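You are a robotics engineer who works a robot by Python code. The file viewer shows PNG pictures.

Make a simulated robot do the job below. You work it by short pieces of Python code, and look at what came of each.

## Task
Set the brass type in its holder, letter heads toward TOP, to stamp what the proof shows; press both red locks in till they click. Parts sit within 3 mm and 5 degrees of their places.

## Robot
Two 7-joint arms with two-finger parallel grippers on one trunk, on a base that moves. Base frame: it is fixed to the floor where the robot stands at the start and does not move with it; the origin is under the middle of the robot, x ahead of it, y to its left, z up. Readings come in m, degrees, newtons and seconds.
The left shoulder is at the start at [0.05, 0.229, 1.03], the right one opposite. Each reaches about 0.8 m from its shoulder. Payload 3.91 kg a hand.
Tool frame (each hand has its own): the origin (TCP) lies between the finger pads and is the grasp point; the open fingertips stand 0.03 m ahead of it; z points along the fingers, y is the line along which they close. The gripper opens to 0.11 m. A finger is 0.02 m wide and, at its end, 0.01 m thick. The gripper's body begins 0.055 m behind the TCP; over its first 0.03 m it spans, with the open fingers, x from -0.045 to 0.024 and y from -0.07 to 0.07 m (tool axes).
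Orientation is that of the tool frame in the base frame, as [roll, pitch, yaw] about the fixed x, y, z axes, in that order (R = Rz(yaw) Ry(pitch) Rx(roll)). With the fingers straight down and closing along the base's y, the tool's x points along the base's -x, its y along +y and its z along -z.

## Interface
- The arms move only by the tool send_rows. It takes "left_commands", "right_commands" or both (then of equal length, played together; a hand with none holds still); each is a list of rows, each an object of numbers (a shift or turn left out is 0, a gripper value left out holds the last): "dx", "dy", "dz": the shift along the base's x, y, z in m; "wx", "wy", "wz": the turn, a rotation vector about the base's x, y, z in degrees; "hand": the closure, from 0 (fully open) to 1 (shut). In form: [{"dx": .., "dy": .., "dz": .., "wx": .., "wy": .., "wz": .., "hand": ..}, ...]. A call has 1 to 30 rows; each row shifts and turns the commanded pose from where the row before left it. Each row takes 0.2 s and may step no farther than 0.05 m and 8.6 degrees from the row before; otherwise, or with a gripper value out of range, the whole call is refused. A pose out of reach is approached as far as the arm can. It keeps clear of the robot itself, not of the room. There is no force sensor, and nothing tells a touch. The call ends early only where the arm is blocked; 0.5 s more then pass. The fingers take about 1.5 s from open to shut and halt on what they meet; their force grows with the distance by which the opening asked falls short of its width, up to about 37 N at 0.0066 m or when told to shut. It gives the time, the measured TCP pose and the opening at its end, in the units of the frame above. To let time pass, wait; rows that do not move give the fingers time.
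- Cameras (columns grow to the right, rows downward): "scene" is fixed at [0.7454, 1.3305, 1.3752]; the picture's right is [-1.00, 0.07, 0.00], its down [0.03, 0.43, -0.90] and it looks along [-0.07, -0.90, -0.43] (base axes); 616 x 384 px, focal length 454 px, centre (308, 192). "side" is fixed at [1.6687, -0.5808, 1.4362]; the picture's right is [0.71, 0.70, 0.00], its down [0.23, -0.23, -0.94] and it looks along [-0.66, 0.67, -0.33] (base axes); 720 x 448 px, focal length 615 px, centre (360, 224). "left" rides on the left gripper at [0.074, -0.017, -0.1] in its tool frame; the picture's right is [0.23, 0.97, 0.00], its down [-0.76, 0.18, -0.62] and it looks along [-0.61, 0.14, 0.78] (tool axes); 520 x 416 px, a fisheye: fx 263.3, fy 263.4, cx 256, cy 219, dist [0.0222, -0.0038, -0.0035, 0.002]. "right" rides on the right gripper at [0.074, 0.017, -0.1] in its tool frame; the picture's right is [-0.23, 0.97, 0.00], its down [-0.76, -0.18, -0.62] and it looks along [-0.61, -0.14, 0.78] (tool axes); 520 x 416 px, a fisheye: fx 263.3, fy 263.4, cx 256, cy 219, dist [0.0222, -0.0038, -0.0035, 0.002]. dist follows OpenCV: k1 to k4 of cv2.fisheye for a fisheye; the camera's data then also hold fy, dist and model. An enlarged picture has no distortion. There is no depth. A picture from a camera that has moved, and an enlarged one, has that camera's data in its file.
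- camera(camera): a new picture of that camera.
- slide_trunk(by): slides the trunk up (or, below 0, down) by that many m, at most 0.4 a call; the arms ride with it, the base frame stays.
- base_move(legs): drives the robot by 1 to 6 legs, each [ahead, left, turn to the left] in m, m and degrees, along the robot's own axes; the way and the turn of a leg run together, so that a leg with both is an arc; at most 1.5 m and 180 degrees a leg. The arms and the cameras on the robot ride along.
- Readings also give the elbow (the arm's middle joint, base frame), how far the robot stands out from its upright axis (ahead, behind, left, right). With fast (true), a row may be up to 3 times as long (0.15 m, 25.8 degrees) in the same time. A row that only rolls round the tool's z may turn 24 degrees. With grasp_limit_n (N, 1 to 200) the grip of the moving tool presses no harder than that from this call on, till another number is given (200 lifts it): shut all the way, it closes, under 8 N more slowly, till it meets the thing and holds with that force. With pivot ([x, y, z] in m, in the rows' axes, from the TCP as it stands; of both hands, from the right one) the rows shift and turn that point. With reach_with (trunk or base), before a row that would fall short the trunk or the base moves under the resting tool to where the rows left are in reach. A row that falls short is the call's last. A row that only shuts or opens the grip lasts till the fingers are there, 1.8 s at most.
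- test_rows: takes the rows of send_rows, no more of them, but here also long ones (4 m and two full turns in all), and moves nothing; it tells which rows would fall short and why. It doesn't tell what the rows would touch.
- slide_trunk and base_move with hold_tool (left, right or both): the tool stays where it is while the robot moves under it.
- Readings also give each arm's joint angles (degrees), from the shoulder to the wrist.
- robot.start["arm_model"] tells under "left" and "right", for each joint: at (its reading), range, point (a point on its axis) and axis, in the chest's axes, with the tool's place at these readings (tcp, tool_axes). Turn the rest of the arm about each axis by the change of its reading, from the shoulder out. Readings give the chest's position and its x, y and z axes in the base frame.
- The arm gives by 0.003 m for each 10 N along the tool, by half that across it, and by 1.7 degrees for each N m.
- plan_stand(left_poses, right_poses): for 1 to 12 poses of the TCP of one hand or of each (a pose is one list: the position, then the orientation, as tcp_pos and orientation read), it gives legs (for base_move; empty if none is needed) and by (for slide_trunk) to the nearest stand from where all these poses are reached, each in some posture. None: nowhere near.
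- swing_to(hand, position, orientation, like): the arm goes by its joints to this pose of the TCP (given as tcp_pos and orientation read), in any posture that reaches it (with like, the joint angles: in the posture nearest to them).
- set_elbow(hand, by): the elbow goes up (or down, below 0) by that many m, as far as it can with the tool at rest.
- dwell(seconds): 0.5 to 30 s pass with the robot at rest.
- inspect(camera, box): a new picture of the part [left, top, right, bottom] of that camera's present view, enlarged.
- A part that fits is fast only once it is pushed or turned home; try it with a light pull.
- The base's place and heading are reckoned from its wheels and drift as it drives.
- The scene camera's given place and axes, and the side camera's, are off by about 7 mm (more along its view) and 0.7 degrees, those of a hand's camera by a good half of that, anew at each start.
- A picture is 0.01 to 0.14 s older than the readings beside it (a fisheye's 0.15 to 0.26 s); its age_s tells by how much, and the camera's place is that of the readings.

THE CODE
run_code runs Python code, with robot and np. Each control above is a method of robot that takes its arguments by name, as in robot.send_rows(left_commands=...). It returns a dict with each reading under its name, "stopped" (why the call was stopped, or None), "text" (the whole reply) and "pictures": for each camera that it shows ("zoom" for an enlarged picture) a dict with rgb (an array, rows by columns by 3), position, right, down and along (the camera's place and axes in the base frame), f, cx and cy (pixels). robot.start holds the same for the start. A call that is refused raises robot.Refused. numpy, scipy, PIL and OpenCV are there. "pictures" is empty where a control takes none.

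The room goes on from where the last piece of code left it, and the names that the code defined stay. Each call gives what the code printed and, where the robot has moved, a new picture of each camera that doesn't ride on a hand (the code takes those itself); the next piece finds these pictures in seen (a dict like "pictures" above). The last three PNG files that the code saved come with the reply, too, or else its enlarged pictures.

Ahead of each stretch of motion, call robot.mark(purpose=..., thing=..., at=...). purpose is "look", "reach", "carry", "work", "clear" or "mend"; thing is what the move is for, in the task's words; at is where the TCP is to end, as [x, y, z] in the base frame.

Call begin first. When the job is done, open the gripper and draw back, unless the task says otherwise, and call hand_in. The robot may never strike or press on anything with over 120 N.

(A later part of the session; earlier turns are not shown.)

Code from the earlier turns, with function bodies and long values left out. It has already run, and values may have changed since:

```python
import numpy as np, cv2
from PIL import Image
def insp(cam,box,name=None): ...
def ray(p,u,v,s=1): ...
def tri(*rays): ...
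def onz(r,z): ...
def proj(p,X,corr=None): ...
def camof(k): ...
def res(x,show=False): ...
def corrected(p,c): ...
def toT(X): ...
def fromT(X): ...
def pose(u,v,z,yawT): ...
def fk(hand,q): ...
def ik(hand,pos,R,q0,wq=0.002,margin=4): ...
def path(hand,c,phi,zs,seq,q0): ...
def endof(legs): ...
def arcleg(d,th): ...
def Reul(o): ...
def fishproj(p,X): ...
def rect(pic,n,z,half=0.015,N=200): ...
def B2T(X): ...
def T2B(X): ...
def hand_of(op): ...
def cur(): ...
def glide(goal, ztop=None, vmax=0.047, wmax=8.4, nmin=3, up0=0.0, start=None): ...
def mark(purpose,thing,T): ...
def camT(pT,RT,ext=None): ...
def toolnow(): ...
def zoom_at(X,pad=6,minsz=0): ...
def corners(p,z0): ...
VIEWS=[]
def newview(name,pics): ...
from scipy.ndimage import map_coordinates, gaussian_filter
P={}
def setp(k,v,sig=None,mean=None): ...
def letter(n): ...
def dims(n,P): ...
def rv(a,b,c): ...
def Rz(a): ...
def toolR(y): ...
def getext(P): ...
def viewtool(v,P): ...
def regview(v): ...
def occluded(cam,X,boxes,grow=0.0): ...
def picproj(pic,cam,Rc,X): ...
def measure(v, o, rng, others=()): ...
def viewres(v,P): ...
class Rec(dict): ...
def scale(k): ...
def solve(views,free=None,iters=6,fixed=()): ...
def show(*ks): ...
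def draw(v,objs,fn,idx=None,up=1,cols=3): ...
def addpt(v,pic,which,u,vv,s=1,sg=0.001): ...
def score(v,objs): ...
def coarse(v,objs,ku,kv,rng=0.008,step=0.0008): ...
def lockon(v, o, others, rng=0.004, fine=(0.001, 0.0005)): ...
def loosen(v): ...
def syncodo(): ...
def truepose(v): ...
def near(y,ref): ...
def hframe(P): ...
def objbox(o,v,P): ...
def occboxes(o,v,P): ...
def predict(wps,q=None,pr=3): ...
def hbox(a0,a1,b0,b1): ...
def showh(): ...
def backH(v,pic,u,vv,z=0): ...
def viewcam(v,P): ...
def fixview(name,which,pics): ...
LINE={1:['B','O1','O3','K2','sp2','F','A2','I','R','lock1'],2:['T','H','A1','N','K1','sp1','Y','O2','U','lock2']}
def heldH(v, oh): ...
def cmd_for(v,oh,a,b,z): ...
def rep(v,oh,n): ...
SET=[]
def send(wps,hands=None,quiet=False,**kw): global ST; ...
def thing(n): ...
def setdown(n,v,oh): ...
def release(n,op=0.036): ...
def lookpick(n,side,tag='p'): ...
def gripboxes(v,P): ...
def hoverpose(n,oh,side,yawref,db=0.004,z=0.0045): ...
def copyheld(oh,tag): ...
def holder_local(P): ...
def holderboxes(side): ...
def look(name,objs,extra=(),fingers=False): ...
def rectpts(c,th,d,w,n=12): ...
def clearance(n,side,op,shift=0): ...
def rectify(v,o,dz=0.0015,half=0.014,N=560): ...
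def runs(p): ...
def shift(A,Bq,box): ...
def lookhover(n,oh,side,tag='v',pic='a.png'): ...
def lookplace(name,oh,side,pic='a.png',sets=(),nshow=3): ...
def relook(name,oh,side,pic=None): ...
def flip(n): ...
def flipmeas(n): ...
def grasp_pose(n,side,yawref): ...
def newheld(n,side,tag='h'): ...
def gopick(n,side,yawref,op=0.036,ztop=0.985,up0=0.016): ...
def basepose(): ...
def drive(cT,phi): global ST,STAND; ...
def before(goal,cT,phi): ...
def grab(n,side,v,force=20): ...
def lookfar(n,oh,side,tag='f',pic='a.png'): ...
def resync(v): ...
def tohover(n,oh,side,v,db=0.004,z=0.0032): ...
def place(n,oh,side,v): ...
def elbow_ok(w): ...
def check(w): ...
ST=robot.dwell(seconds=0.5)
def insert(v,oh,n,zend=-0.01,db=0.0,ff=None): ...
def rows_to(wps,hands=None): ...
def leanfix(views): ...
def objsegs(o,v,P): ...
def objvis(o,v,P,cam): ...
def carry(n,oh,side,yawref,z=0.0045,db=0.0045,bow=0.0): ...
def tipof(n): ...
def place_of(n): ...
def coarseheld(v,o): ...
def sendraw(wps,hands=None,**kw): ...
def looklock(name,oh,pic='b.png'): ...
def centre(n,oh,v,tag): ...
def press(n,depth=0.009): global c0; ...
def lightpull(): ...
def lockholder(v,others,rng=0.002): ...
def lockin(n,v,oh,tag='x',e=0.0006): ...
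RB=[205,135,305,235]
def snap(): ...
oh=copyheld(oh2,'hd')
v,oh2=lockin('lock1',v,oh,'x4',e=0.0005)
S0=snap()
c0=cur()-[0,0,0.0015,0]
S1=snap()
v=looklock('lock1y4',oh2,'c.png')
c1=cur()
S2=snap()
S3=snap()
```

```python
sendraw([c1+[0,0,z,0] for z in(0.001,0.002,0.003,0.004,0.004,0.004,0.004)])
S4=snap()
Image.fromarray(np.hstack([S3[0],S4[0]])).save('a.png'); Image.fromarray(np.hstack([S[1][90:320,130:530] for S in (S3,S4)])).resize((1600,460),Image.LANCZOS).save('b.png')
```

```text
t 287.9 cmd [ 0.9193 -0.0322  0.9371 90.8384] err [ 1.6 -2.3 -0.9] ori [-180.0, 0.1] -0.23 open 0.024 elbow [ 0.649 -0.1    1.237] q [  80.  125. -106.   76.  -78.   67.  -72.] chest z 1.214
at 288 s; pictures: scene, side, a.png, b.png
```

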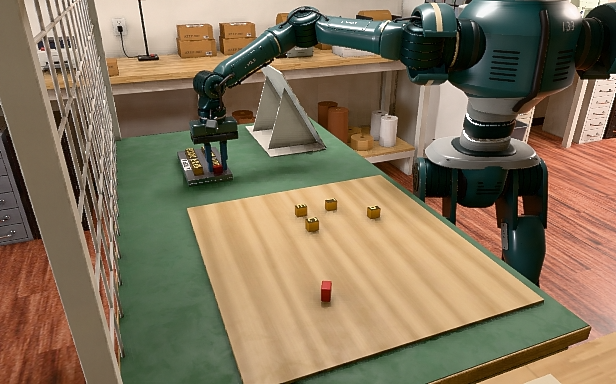

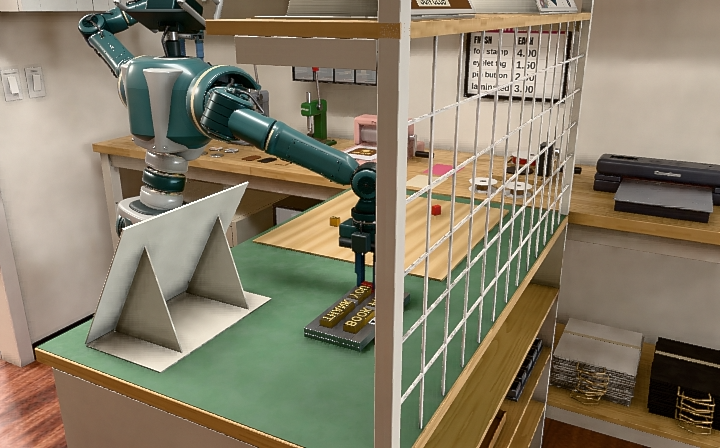

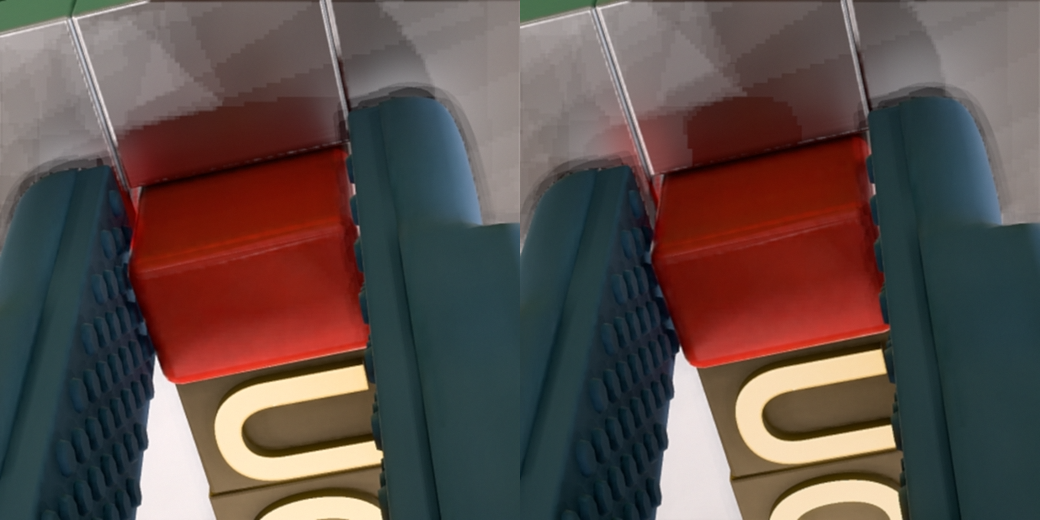

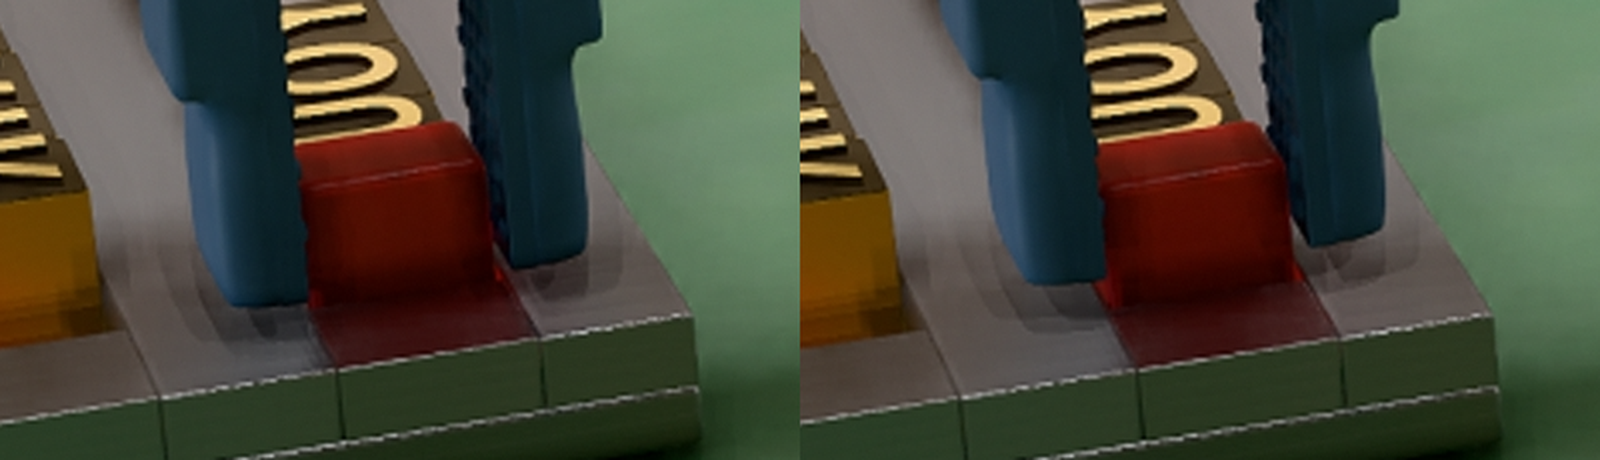

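```python
setdown('lock1',v,oh2)
c=cur(); mark('clear','red lock',c+[0,0,0.02,0]); send([c],[hand_of(0.036)],grasp_limit_n=37)
v=gopick('lock2',1,150)
```

```text
t 288.5 cmd [ 0.9193 -0.0322  0.9371 90.8384] err [ 1.5 -2.4 -0.8] ori [179.9, 0.1] -0.23 open 0.0358 elbow [ 0.649 -0.1    1.237] q [  80.  125. -106.   76.  -78.   67.  -72.] chest z 1.214  
arm axis to proof top 0.106 [ 78.  55. -83.  59. -94.  84. -77.]
t 292.0 cmd [  0.8493   0.516    0.9542 151.4809] err [ 1.3 -0.4 -0.6] ori [-179.9, -0.1] -0.27 open 0.0358 elbow [0.75  0.235 1.174] q [ 78.  55. -82.  59. -95.  85. -78.] chest z 1.2104  
fit 0.16 ['lock2'] pts 58 grasp-true [ -1.47   0.47 -24.09   0.24] true-cmd [ 1.47 -0.36  0.04 -0.24]
wlock 15.88(0.04)  d 23.78(0.02)  h 21.48(0.03)  zb 885.18(0.21)  ex -6.66(0.12)  ey 1.30(0.08)  ez 3.83(0.20)  erx 0.28(0.02)  ery 0.42(0.02)  erz 0.16(0.04)
at 292 s; pictures: scene, side, p.png
```

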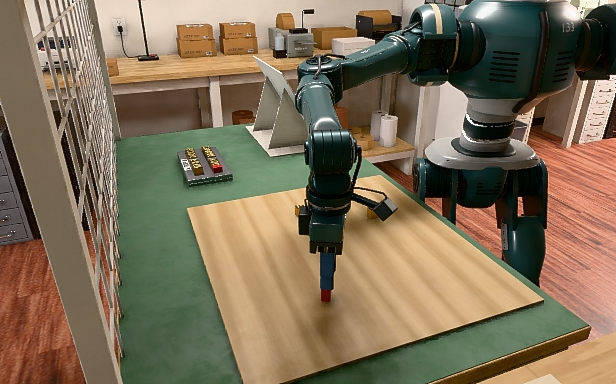

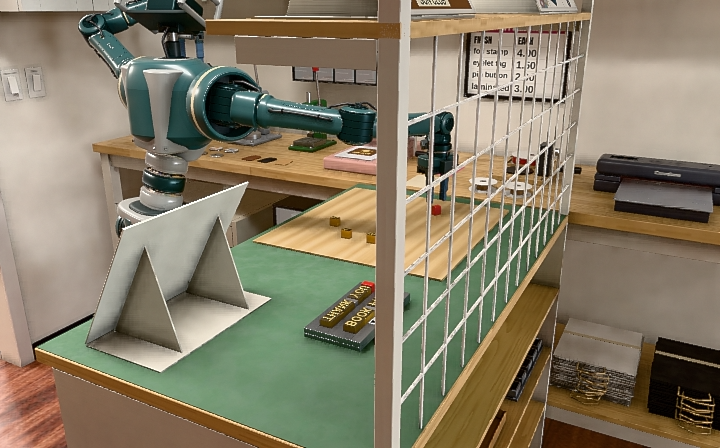

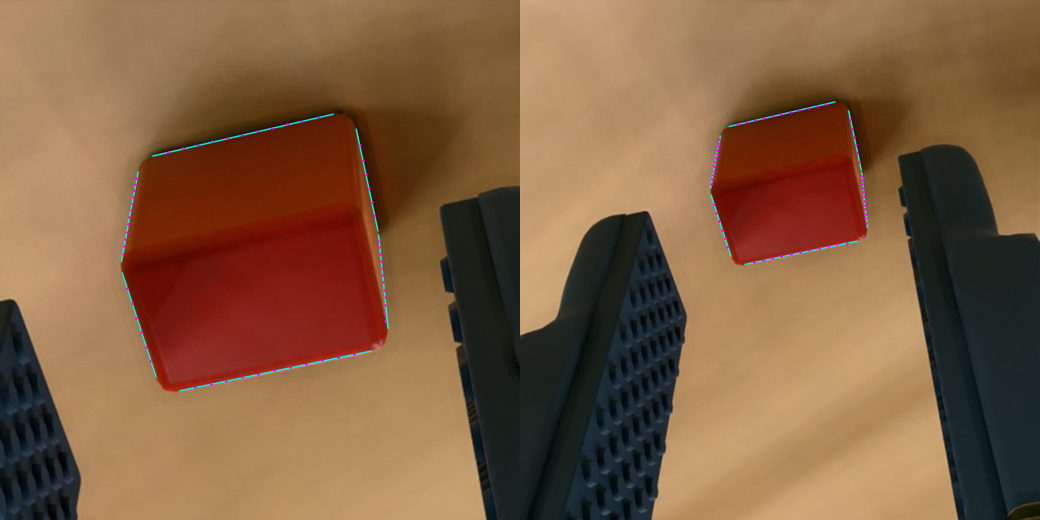

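```python
oh=grab('lock2',1,v,force=1)
SB2=[296,270,356,307]
def snap2(): return [robot.inspect(camera='right',box=RB)['pictures']['zoom']['rgb'],insp('scene',SB2)['rgb']]
T0=snap2()
c1=cur(); mark('carry','red lock',c1+[0,0,0.005,0])
sendraw([c1+[0,0,z,0] for z in(0.001,0.0025,0.004,0.005,0.005,0.005)])
T1=snap2()
Image.fromarray(np.hstack([T0[0],T1[0]])).save('a.png'); Image.fromarray(np.hstack([T0[1],T1[1]])).save('b.png')
```

```text
arm axis to proof top 0.337 [ 76.  54. -83.  59. -95.  82. -78.]
t 294.0 cmd [  0.8493   0.516    0.9302 151.4869] err [-0.3 -1.2 -1.3] ori [-179.9, -0.1] -0.28 open 0.0238 elbow [0.748 0.234 1.162] q [ 75.  54. -82.  58. -95.  82. -78.] chest z 1.2104  
t 295.3 cmd [  0.8493   0.516    0.9352 151.4869] err [-0.  -0.5 -0.2] ori [-179.9, -0.1] -0.38 open 0.0238 elbow [0.746 0.238 1.167] q [ 76.  54. -82.  58. -95.  82. -78.] chest z 1.2104
at 295 s; pictures: scene, side, a.png, b.png
```

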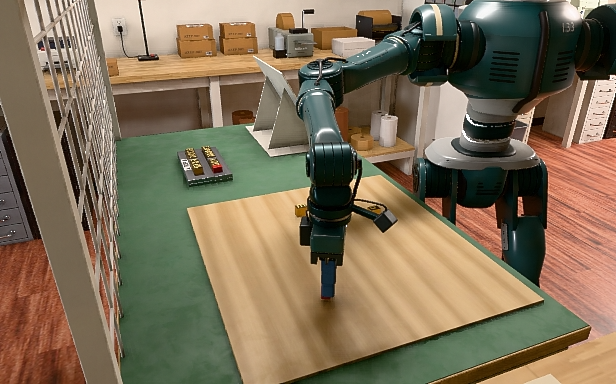

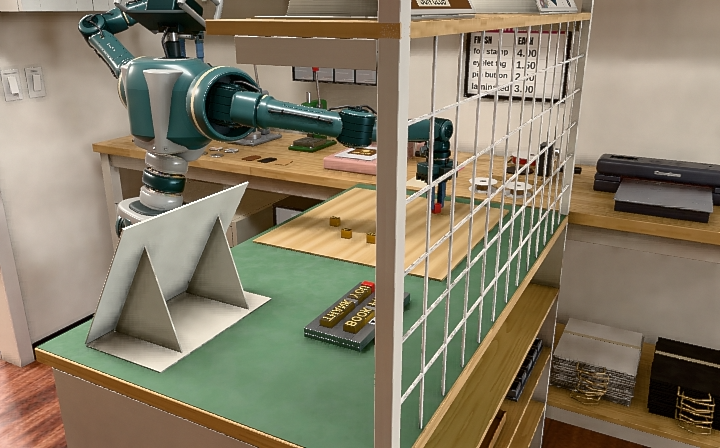

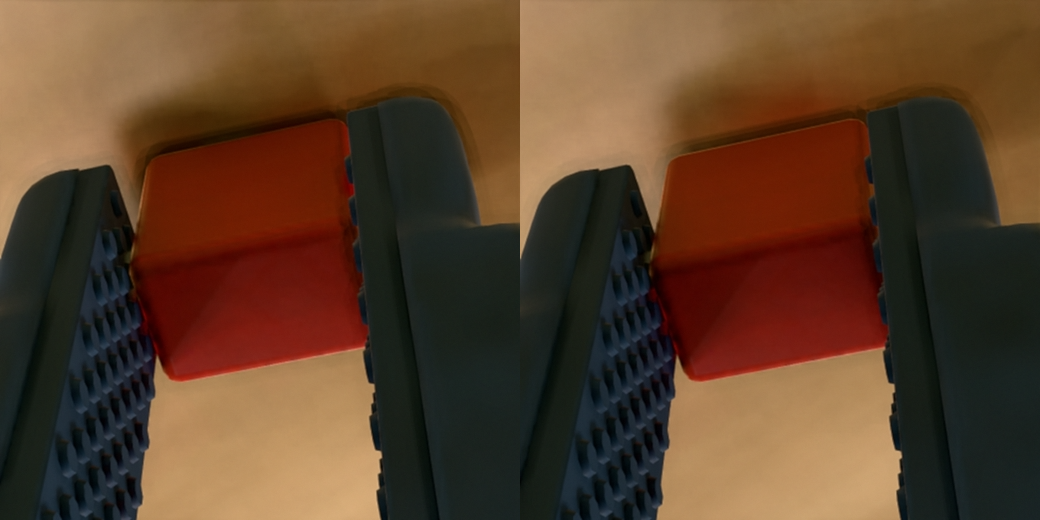

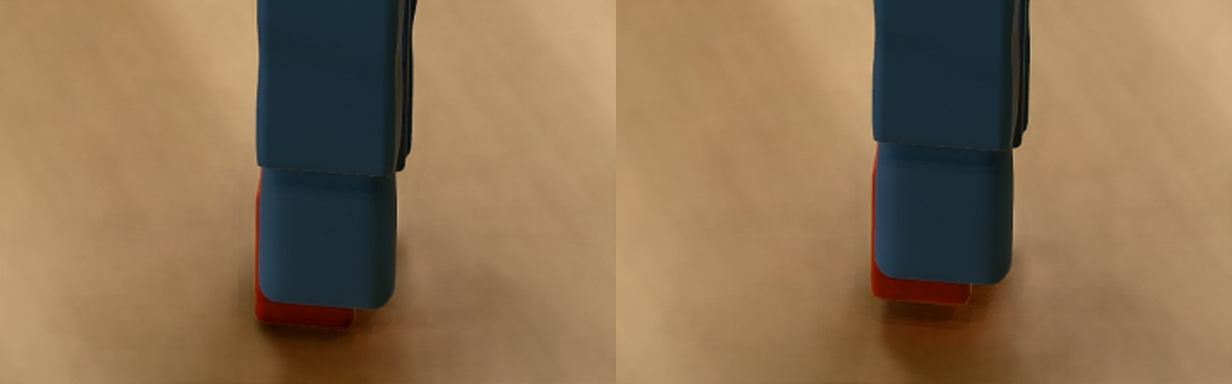

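```python
goal=hoverpose('lock2',oh,1,90,db=0.0025,z=0.0045); w=glide(goal,ztop=0.988,up0=0.004,vmax=0.047)
check(w); mark('carry','red lock',goal-[0,0.0025,0.0145,0])
send([cur()+[0,0,0.002,0]]+w+[w[-1],w[-1]],[1.0]+[None]*(len(w)+2),grasp_limit_n=37)
v=lookhover('lock2',oh,1)
```

```text
arm axis to proof top 0.110 [  82.  117. -105.   62.  -76.   73.  -78.]
t 299.0 cmd [ 0.9673 -0.033   0.9483 90.3214] err [-0.2 -0.7 -0.4] ori [180.0, 0.0] 0.19 open 0.0228 elbow [ 0.686 -0.071  1.229] q [  80.  116. -106.   61.  -73.   71.  -79.] chest z 1.2145  
coarse [-0.3 -0.8] fit 0.34 {'lock2@h': 40, 'holder': 59}
lock2 off its place: across -0.04 along 1.72, bottom over the top 5.23 mm, turn 0.12, tilt [-0.1  -0.04]  true-cmd [-0.25 -0.33  0.03  0.19]
lock2@h.u -4.12(0.20)  lock2@h.v -0.08(0.09)  lock2@h.z 31.38(0.32)  lock2@h.rx -0.03(0.16)  lock2@h.ry 0.02(0.25)  lock2@h.rz 0.07(0.23)
at 299 s; pictures: scene, side, a.png
```

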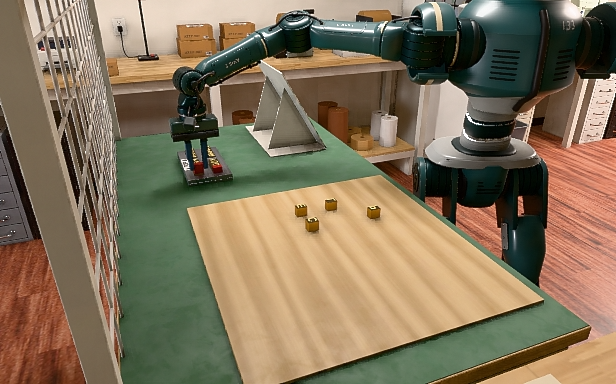

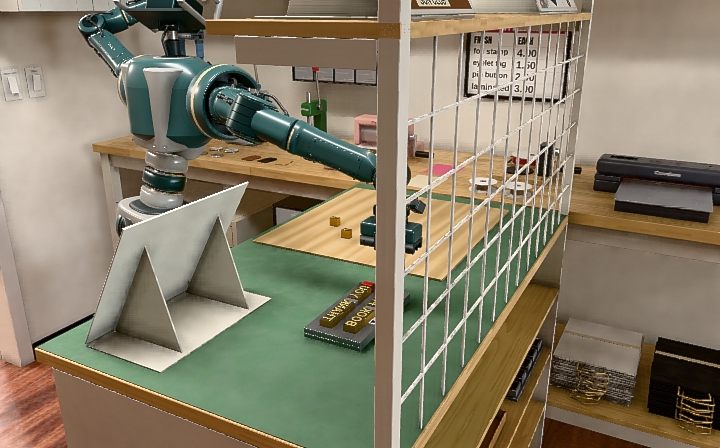

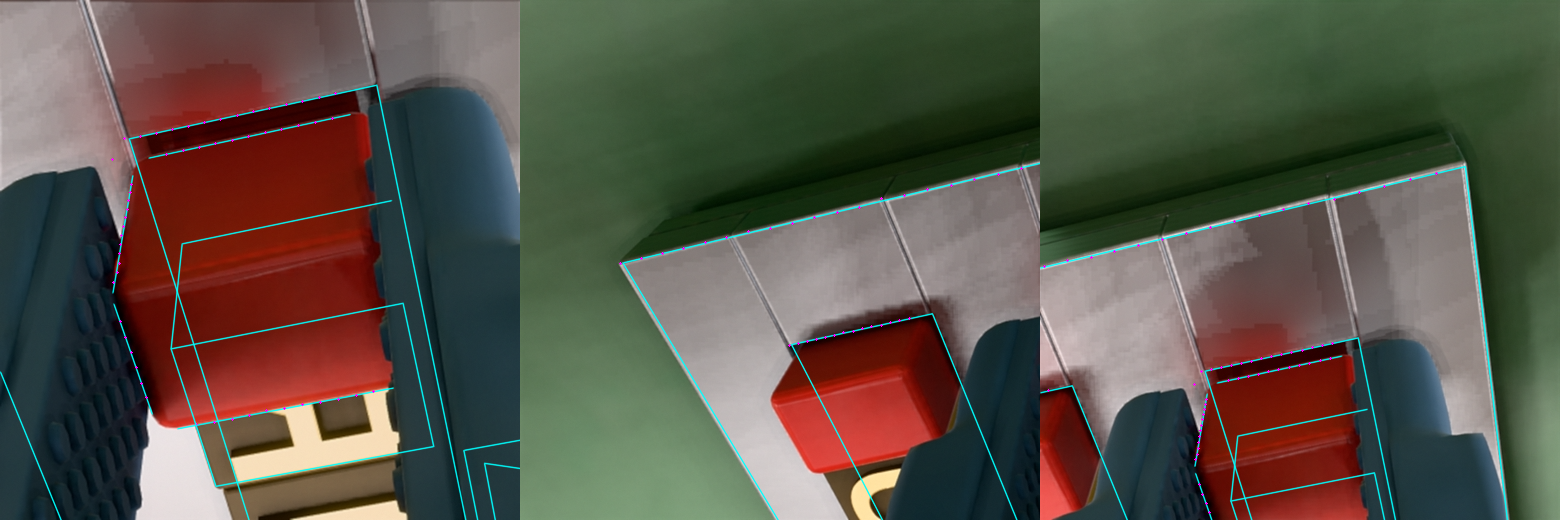

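```python
VIEWS.pop()
v=relook('lock2v2',oh,1); print({o:len(m) for o,m in v['meas'].items()})
draw(v,['holder',oh],'a.png',idx=range(len(v['pics'])) if 'pics' in v else range(6),cols=3)
```

```text
fit 0.39 lock2 off its place: across 0.49 along 1.62, bottom over the top 5.03 mm, turn 0.10, tilt [-0.06  0.02]  true-cmd [ 0.32 -0.38 -0.17  0.17]
{'lock2@h': 39, 'holder': 74}
at 299 s; pictures: a.png
```

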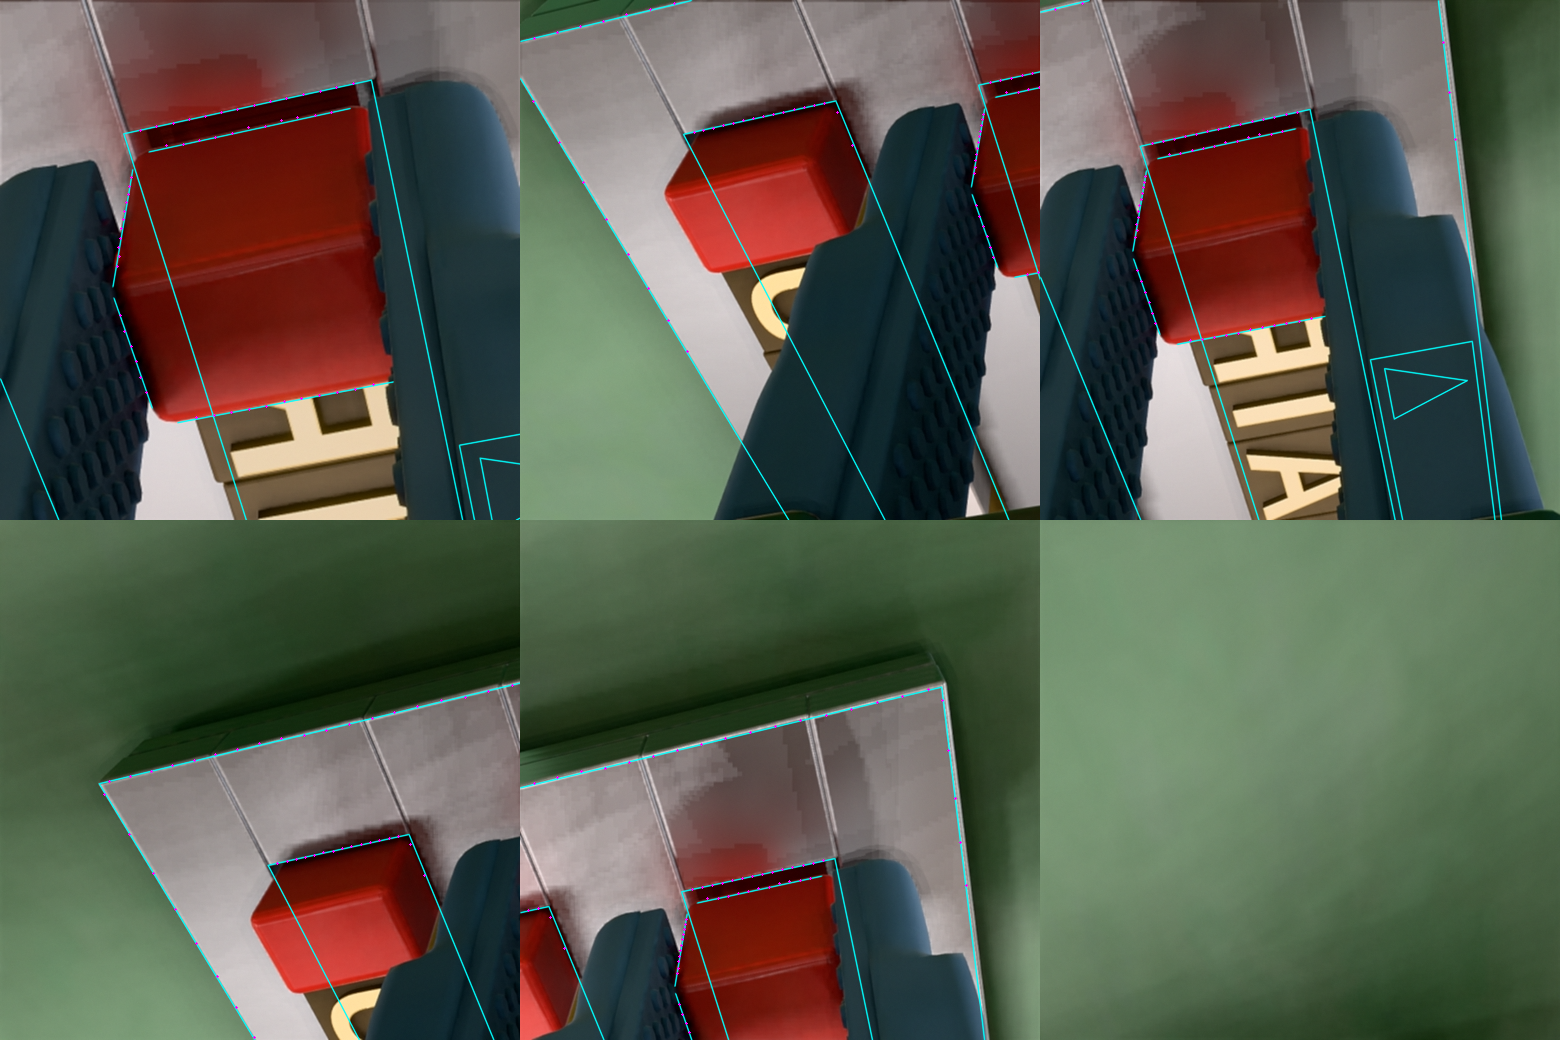

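```python
v=centre('lock2',oh,v,'c')
v,oh2=lockin('lock2',v,oh,'x',e=0.0005)
SB=[180,150,240,187]
S0=snap(); Image.fromarray(S0[1]).save('a.png')
```

```text
t 299.7 cmd [ 0.9668 -0.0346  0.9452 90.2169] err [-0.7 -1.4  0.7] ori [180.0, 0.0] 0.29 open 0.0228 elbow [ 0.686 -0.071  1.229] q [  80.  116. -106.   61.  -73.   70.  -80.] chest z 1.2145  
fit 0.38 lock2 off its place: across -0.10 along 0.16, bottom over the top 2.05 mm, turn 0.15, tilt [-0.02  0.05]  true-cmd [ 0.17 -0.2  -0.13  0.32]
t 301.4 cmd [ 0.9669 -0.0342  0.9332 90.0661] err [ 0.  -0.4 -0.3] ori [-180.0, -0.2] -0.06 open 0.0228 elbow [ 0.687 -0.065  1.226] q [  81.  115. -109.   59.  -72.   69.  -80.] chest z 1.2145  
fit 0.33 lock2 off its place: across 0.35 along 0.40, bottom over the top -9.57 mm, turn -0.49, tilt [ 0.04 -0.24]  true-cmd [ 0.63 -0.56  0.28 -0.12]
lock2@h2x.u -4.09(0.19)  lock2@h2x.v -0.09(0.08)  lock2@h2x.z 31.33(0.29)  lock2@h2x.rx -0.04(0.17)  lock2@h2x.ry 0.02(0.29)  lock2@h2x.rz 0.12(0.23)
at 301 s; pictures: scene, side, b.png, a.png
```

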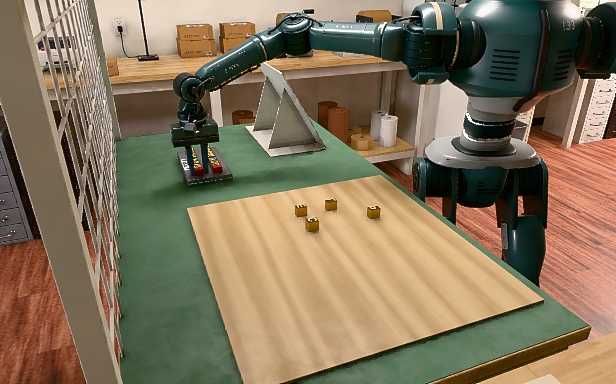

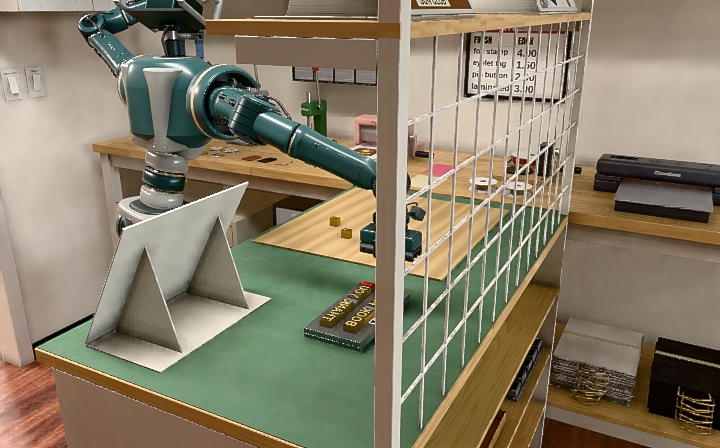

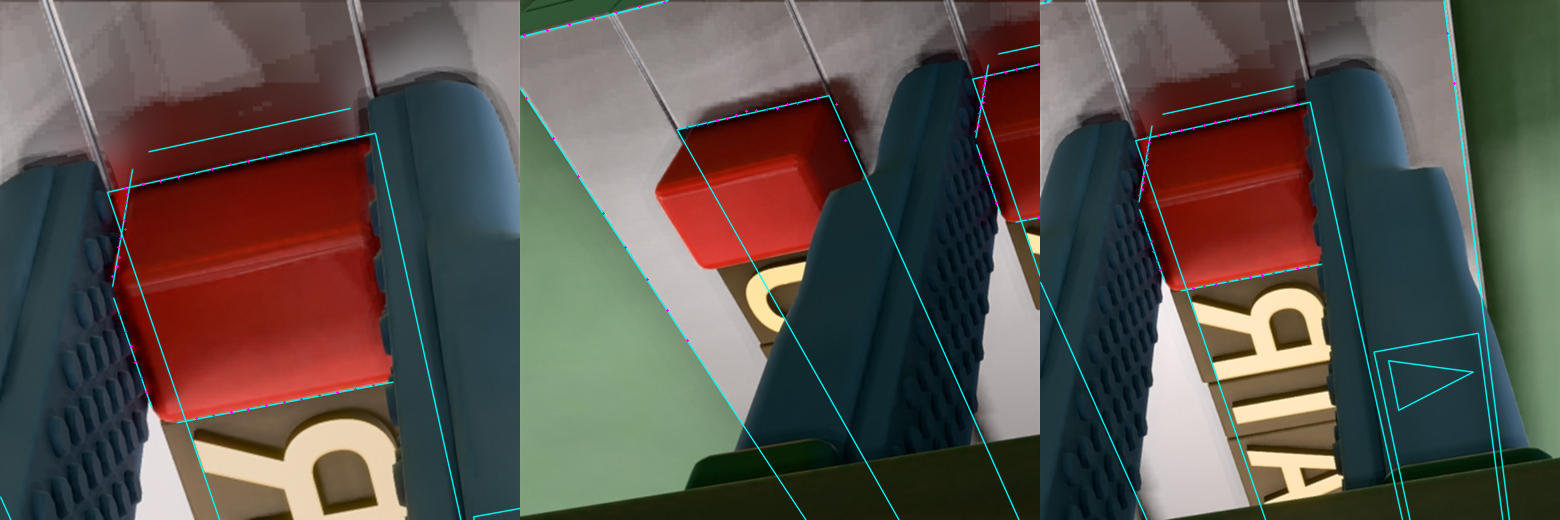

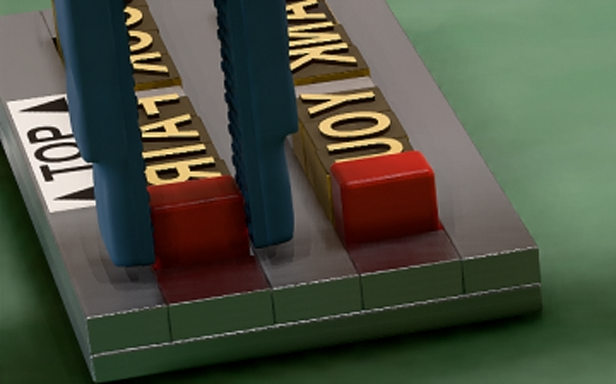

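```python
c0=cur(); mark('work','red lock',c0)
sendraw([c0+[0,0,-z,0] for z in(0.003,0.007,0.010,0.0115,0.0115,0.0115,0.0115,0.007,0.003,0.001,0.0005,0.0005)])
S1=snap()
c1=cur(); mark('work','red lock',c1+[0,0,0.0045,0])
sendraw([c1],[hand_of(0.028)])
sendraw([c1],[1.0],grasp_limit_n=1)
S3=snap()
assert ST['right_opening']<0.0246
sendraw([c1+[0,0,z,0] for z in(0.001,0.002,0.0033,0.0045,0.0045,0.0045,0.0045)])
S4=snap()
Image.fromarray(np.hstack([S1[0],S3[0],S4[0]])).save('a.png'); Image.fromarray(np.hstack([S[1][100:330,60:460] for S in (S1,S3,S4)])).resize((1800,345),Image.LANCZOS).save('b.png')
```

```text
t 303.9 cmd [ 0.9669 -0.0342  0.9327 90.0661] err [-0.  -0.3  0.1] ori [179.8, -0.1] -0.16 open 0.0228 elbow [ 0.687 -0.067  1.226] q [  81.  115. -109.   60.  -72.   68.  -80.] chest z 1.2144  
t 304.5 cmd [ 0.9669 -0.0342  0.9327 90.0661] err [ 0.3 -0.9 -0.5] ori [-179.7, -0.3] -0.16 open 0.0277 elbow [ 0.686 -0.066  1.228] q [  81.  115. -109.   59.  -71.   69.  -80.] chest z 1.2145  
t 305.7 cmd [ 0.9669 -0.0342  0.9327 90.0661] err [ 0.6 -1.3 -0.5] ori [-179.9, -0.1] -0.16 open 0.0237 elbow [ 0.686 -0.066  1.228] q [  81.  115. -109.   59.  -71.   69.  -80.] chest z 1.2145  
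t 307.2 cmd [ 0.9669 -0.0342  0.9372 90.0661] err [ 0.9  0.  -0.7] ori [-179.9, -0.1] -0.16 open 0.0237 elbow [ 0.684 -0.066  1.227] q [  80.  115. -108.   60.  -72.   69.  -80.] chest z 1.2145
at 307 s; pictures: scene, side, a.png, b.png
```

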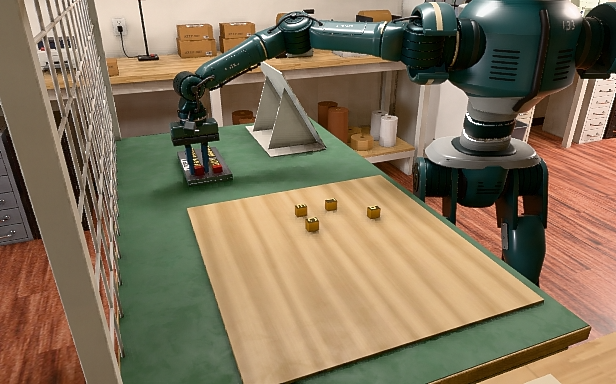

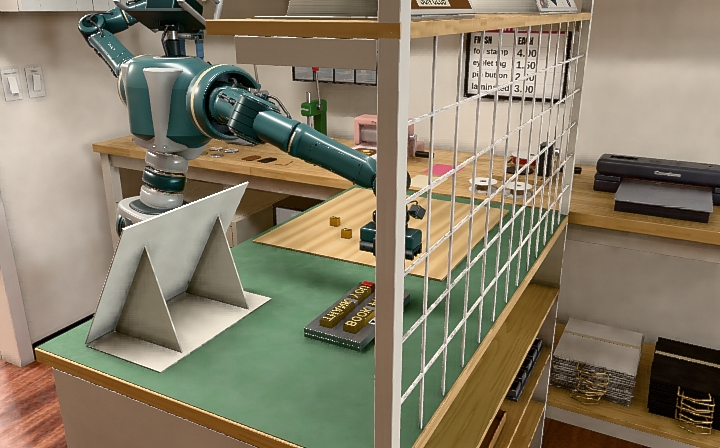

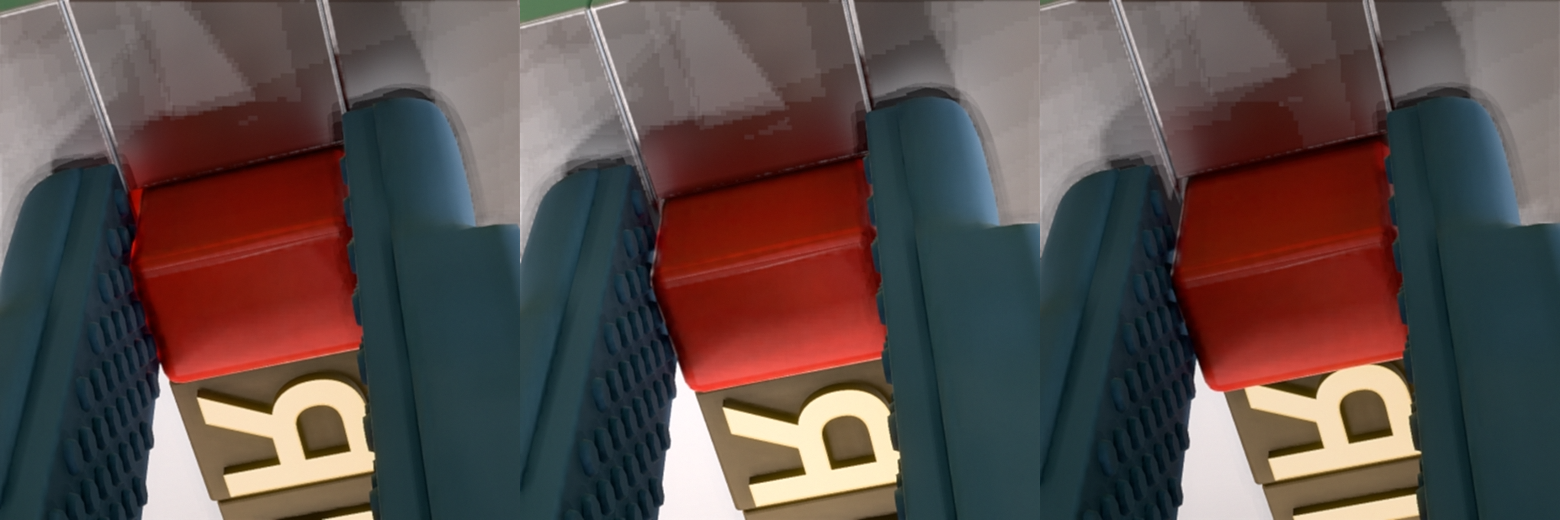

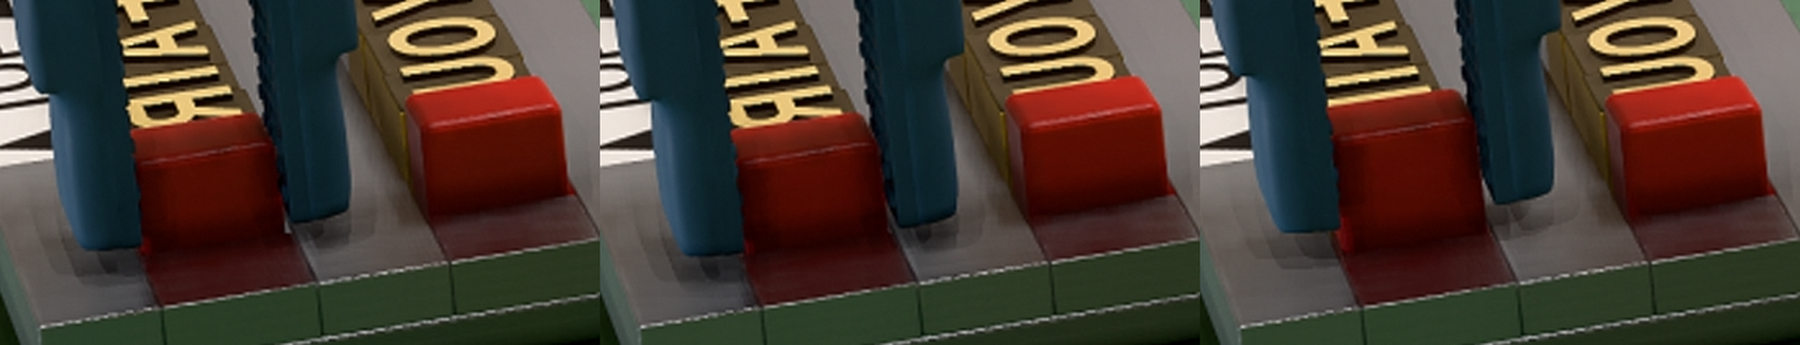

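```python
import os,glob
print(sorted(glob.glob('*.png'),key=os.path.getmtime)[-12:], os.getcwd())
print([w['name'] for w in VIEWS[-14:]])
print({n:round(objbox(n+'@s',v,P)[2][1]*1e3,2) for l in (1,2) for n in LINE[l][:-1]})
print({n:np.round([P[n+'@s.u']*1e3,P[n+'@s.v']*1e3],2) for l in (1,2) for n in LINE[l] if n+'@s' in SET})
```

```text
['left.png', 'right.png', 't.png', 'c.png', 'p.png', 'a.png', 'b.png'] /workdir/runs/start0
['lock1w2', 'lock1r', 'lock1c0', 'lock1r2', 'lock1d0', 'lock1d1', 'lock1x3', 'lock1L2', 'lock1e0', 'lock1x4', 'lock2p', 'lock2v2', 'lock2c0', 'lock2x']
{'B': np.float64(17.68), 'O1': np.float64(19.25), 'O3': np.float64(19.25), 'K2': np.float64(18.43), 'sp2': np.float64(12.51), 'F': np.float64(15.22), 'A2': np.float64(18.87), 'I': np.float64(11.82), 'R': np.float64(18.05), 'T': np.float64(17.25), 'H': np.float64(17.17), 'A1': np.float64(18.87), 'N': np.float64(17.14), 'K1': np.float64(18.43), 'sp1': np.float64(12.51), 'Y': np.float64(18.18), 'O2': np.float64(19.25), 'U': np.float64(17.26)}
{'B': array([ 22.93, -76.35]), 'O1': array([ 23.18, -58.23]), 'O3': array([ 23.65, -37.91]), 'K2': array([ 23.4 , -19.56]), 'sp2': array([23.99, -3.34]), 'F': array([23.71, 10.86]), 'A2': array([23.52, 28.62]), 'I': array([23.34, 43.69]), 'R': array([22.97, 59.03]), 'T': array([-23.48, -79.69]), 'H': array([-23.44, -61.17]), 'A1': array([-23.19, -42.35]), 'N': array([-23.54, -24.63]), 'K1': array([-24.14,  -6.94]), 'sp1': array([-23.84,   8.39]), 'Y': array([-23.57,  25.42]), 'O2': array([-23.85,  42.98]), 'U': array([-23.45,  61.37]), 'lock1': array([-23.4 ,  79.83])}
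at 307 s; pictures: none, as the robot has not moved
```

```python
from PIL import ImageDraw
def rect(v,a0,a1,b0,b1,z,s=20,grid=True):
    cam,Rc=viewcam(v,P); h,Q=hframe(P)
    A,B=np.meshgrid(np.arange(a0*s,a1*s)/s,np.arange(b1*s,b0*s,-1)/s)
    X=h+(np.stack([A,B,np.full_like(A,z)],-1)*1e-3)@Q.T
    out=np.zeros(A.shape+(3,),'u1'); done=np.zeros(A.shape,bool)
    for pic in sorted(v['pics'],key=lambda p:-p['f']):
        uv,zz=picproj(pic,cam,Rc,X); H_,W_=pic['rgb'].shape[:2]
        m=(~done)&(uv[...,0]>1)&(uv[...,0]<W_-1)&(uv[...,1]>1)&(uv[...,1]<H_-1)&(zz>0)
        for ch in range(3): out[...,ch][m]=map_coordinates(pic['rgb'][...,ch].astype('f4'),[uv[...,1][m]-0.5,uv[...,0][m]-0.5],order=1)
        done|=m
    return out
def panel(v,l,z=-9.8,s=14):
    L=P['Hl%d'%l]*1e3; a=23.57*(1 if l==1 else -1)
    im=Image.fromarray(np.clip(rect(v,a-16,a+16,L-24,L+6,z,s)*1.5,0,255).astype('u1')); d=ImageDraw.Draw(im)
    for k in (0,5,10,15,20): d.line([(0,(6+k)*s),(25,(6+k)*s)],fill='cyan'); d.text((27,(6+k)*s-5),str(k),fill='cyan')
    for k in (-12.6,-10,0,10,12.6): d.line([((16+k)*s,0),((16+k)*s,20)],fill='cyan')
    d.text((60,400),v['name']+' line %d'%l,fill='yellow')
    return np.array(im)[:420,:448]
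VN={w['name']:w for w in VIEWS}
print([w['name'] for w in VIEWS])
ims=[panel(VN[n],l) for n,l in(('lock1L2',1),('lock1x4',1),('lock1e0',1),('lock1x3',2),('lock1d1',2),('lock1r2',2))]
Image.fromarray(np.vstack([np.hstack(ims[:3]),np.hstack(ims[3:])])).save('a.png')
```

```text
['A0', 'B0', 'B1', 'B2', 'B3', 'S0', 'B4', 'B5', 'O1p', 'O1v', 'O1w', 'O1x', 'O3p', 'O3v', 'O3w', 'O3y', 'K2p', 'K2v', 'K2x', 'Tp', 'Tv', 'Tx', 'Hp', 'Hv', 'Hw', 'Hx', 'A1p', 'A1v', 'A1w', 'A1x', 'Np', 'Nv', 'Nw', 'Nx', 'K1p', 'K1v', 'K1w', 'K1x', 'sp1a', 'sp1f', 'sp1u', 'sp1w', 'sp1x', 'Yp', 'Yv', 'Yx', 'Yy', 'Yz', 'O2p', 'O2v', 'O2w', 'O2x', 'sp2a', 'sp2f', 'sp2u', 'sp2w2', 'sp2w3', 'sp2x', 'Fp', 'Fv', 'Fw', 'Fx', 'A2p', 'A2v', 'A2w', 'A2x', 'A2y', 'Ip', 'Iv', 'Ix', 'Rp', 'Rv', 'Rw', 'Rx', 'Up', 'Uv', 'Uw', 'Ux', 'lock1p', 'lock1v', 'lock1w', 'lock1w2', 'lock1r', 'lock1c0', 'lock1r2', 'lock1d0', 'lock1d1', 'lock1x3', 'lock1L2', 'lock1e0', 'lock1x4', 'lock2p', 'lock2v2', 'lock2c0', 'lock2x']
at 307 s; pictures: a.png
```

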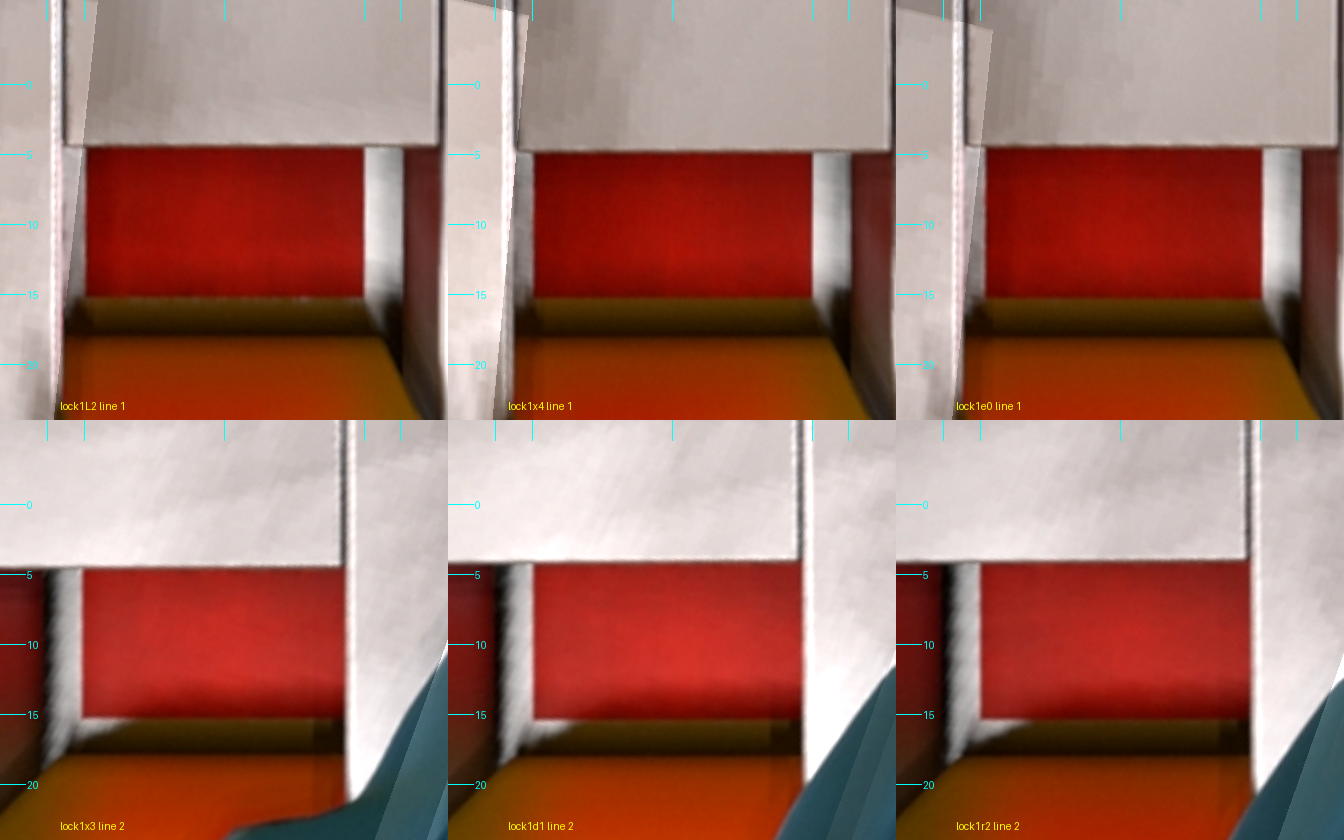

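```python
h,Q=hframe(P); cand=[]
for w in VIEWS:
    try: cam,Rc=viewcam(w,P)
    except Exception as e: continue
    c=Q.T@(cam-h)*1e3
    for l in (1,2):
        X=h+Q@np.array([0.0236*(1 if l==1 else -1),P['Hl%d'%l]-0.008,-0.01]); best=0
        for pic in w['pics']:
            uv,z=picproj(pic,cam,Rc,X); H_,W_=pic['rgb'].shape[:2]
            if z>0 and 20<uv[0]<W_-20 and 20<uv[1]<H_-20: best=max(best,pic['f']/z/1e3)
        if best>0 and c[1]<P['Hl%d'%l]*1e3+15: cand.append((w['name'],l,np.round(c),round(best,1)))
for c in cand: print(c)
```

```text
('B3', 1, array([ 24.,  27., 181.]), np.float64(3.8))
('B3', 2, array([ 24.,  27., 181.]), np.float64(3.7))
('O3y', 1, array([ 42.,  30., 129.]), np.float64(5.8))
('K2v', 1, array([ 42.,  54., 145.]), np.float64(6.1))
('K2v', 2, array([ 42.,  54., 145.]), np.float64(4.9))
('K2x', 1, array([ 41.,  51., 130.]), np.float64(6.3))
('K2x', 2, array([ 41.,  51., 130.]), np.float64(5.0))
('A1v', 2, array([ -6.,  30., 145.]), np.float64(5.2))
('A1w', 2, array([ -4.,  29., 138.]), np.float64(5.5))
('Nv', 1, array([ -3.,  51., 145.]), np.float64(6.5))
('Nv', 2, array([ -3.,  51., 145.]), np.float64(6.2))
('Nw', 1, array([ -6.,  49., 141.]), np.float64(6.6))
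('Nw', 2, array([ -6.,  49., 141.]), np.float64(6.3))
('Nx', 1, array([ -5.,  46., 131.]), np.float64(5.6))
('Nx', 2, array([ -5.,  46., 131.]), np.float64(6.4))
('K1v', 1, array([ -3.,  66., 144.]), np.float64(5.9))
('K1v', 2, array([ -3.,  66., 144.]), np.float64(5.7))
('K1w', 1, array([ -5.,  66., 143.]), np.float64(5.9))
('K1w', 2, array([ -5.,  66., 143.]), np.float64(5.7))
('K1x', 1, array([ -5.,  63., 131.]), np.float64(6.0))
('K1x', 2, array([ -5.,  63., 131.]), np.float64(5.8))
('sp1f', 1, array([ -5.,  90., 156.]), np.float64(6.7))
('sp1f', 2, array([ -5.,  90., 156.]), np.float64(6.7))
('sp1u', 1, array([ -5.,  85., 144.]), np.float64(6.9))
('sp1u', 2, array([ -5.,  85., 144.]), np.float64(5.2))
('sp1w', 1, array([ -4.,  84., 140.]), np.float64(5.5))
('sp1w', 2, array([ -4.,  84., 140.]), np.float64(5.2))
('sp1x', 1, array([ -5.,  81., 129.]), np.float64(5.6))
('sp1x', 2, array([ -5.,  81., 129.]), np.float64(5.3))
('Yv', 1, array([ -5.,  99., 144.]), np.float64(6.4))
('Yv', 2, array([ -5.,  99., 144.]), np.float64(6.4))
('Yx', 1, array([ -5.,  96., 131.]), np.float64(6.6))
('Yx', 2, array([ -5.,  96., 131.]), np.float64(6.6))
('Yy', 1, array([ -5.,  96., 131.]), np.float64(6.6))
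('Yy', 2, array([ -5.,  96., 131.]), np.float64(6.6))
('Yz', 1, array([ -5.,  96., 131.]), np.float64(6.6))
('Yz', 2, array([ -5.,  96., 131.]), np.float64(6.6))
('sp2f', 1, array([ 42.,  79., 157.]), np.float64(5.4))
('sp2f', 2, array([ 42.,  79., 157.]), np.float64(4.5))
('sp2u', 1, array([ 42.,  74., 143.]), np.float64(5.6))
('sp2u', 2, array([ 42.,  74., 143.]), np.float64(4.5))
('sp2w2', 1, array([ 42.,  74., 142.]), np.float64(5.5))
('sp2w2', 2, array([ 42.,  74., 142.]), np.float64(4.5))
('sp2w3', 1, array([ 43.,  72., 142.]), np.float64(5.5))
('sp2w3', 2, array([ 43.,  72., 142.]), np.float64(4.5))
('sp2x', 1, array([ 43.,  70., 130.]), np.float64(5.6))
('sp2x', 2, array([ 43.,  70., 130.]), np.float64(4.5))
('Fv', 1, array([ 42.,  86., 143.]), np.float64(6.8))
('Fv', 2, array([ 42.,  86., 143.]), np.float64(6.2))
('Fw', 1, array([ 42.,  85., 141.]), np.float64(6.9))
('Fw', 2, array([ 42.,  85., 141.]), np.float64(6.3))
('Fx', 1, array([ 42.,  82., 131.]), np.float64(5.3))
('Fx', 2, array([ 42.,  82., 131.]), np.float64(6.4))
('A2v', 2, array([ 41., 101., 143.]), np.float64(5.9))
('A2w', 1, array([ 43., 100., 142.]), np.float64(6.4))
('A2w', 2, array([ 43., 100., 142.]), np.float64(5.8))
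('A2x', 1, array([ 42.,  99., 132.]), np.float64(6.4))
('A2x', 2, array([ 42.,  99., 132.]), np.float64(5.8))
('A2y', 1, array([ 42.,  99., 130.]), np.float64(6.4))
('A2y', 2, array([ 42.,  99., 130.]), np.float64(5.9))
at 307 s; pictures: none, as the robot has not moved
```

```python
def panel(v,l,z=-9.8,s=14,gain=1.2):
    L=P['Hl%d'%l]*1e3; a=23.57*(1 if l==1 else -1)
    im=Image.fromarray(np.clip(rect(v,a-16,a+16,L-24,L+6,z,s)*gain,0,255).astype('u1')); d=ImageDraw.Draw(im)
    for k in (0,5,10,15,20): d.line([(0,(6+k)*s),(25,(6+k)*s)],fill='cyan'); d.text((27,(6+k)*s-5),str(k),fill='cyan')
    for k in (-12.6,-10,0,10,12.6): d.line([((16+k)*s,0),((16+k)*s,20)],fill='cyan')
    d.text((60,400),v['name']+' line %d'%l,fill='yellow')
    return np.array(im)[:420,:448]
ims=[panel(VN[n],l) for n,l in(('K2x',1),('Nw',1),('sp2x',1),('K2x',2),('Nw',2),('K1x',2))]
Image.fromarray(np.vstack([np.hstack(ims[:3]),np.hstack(ims[3:])])).save('a.png')
```

```text
at 307 s; pictures: a.png
```

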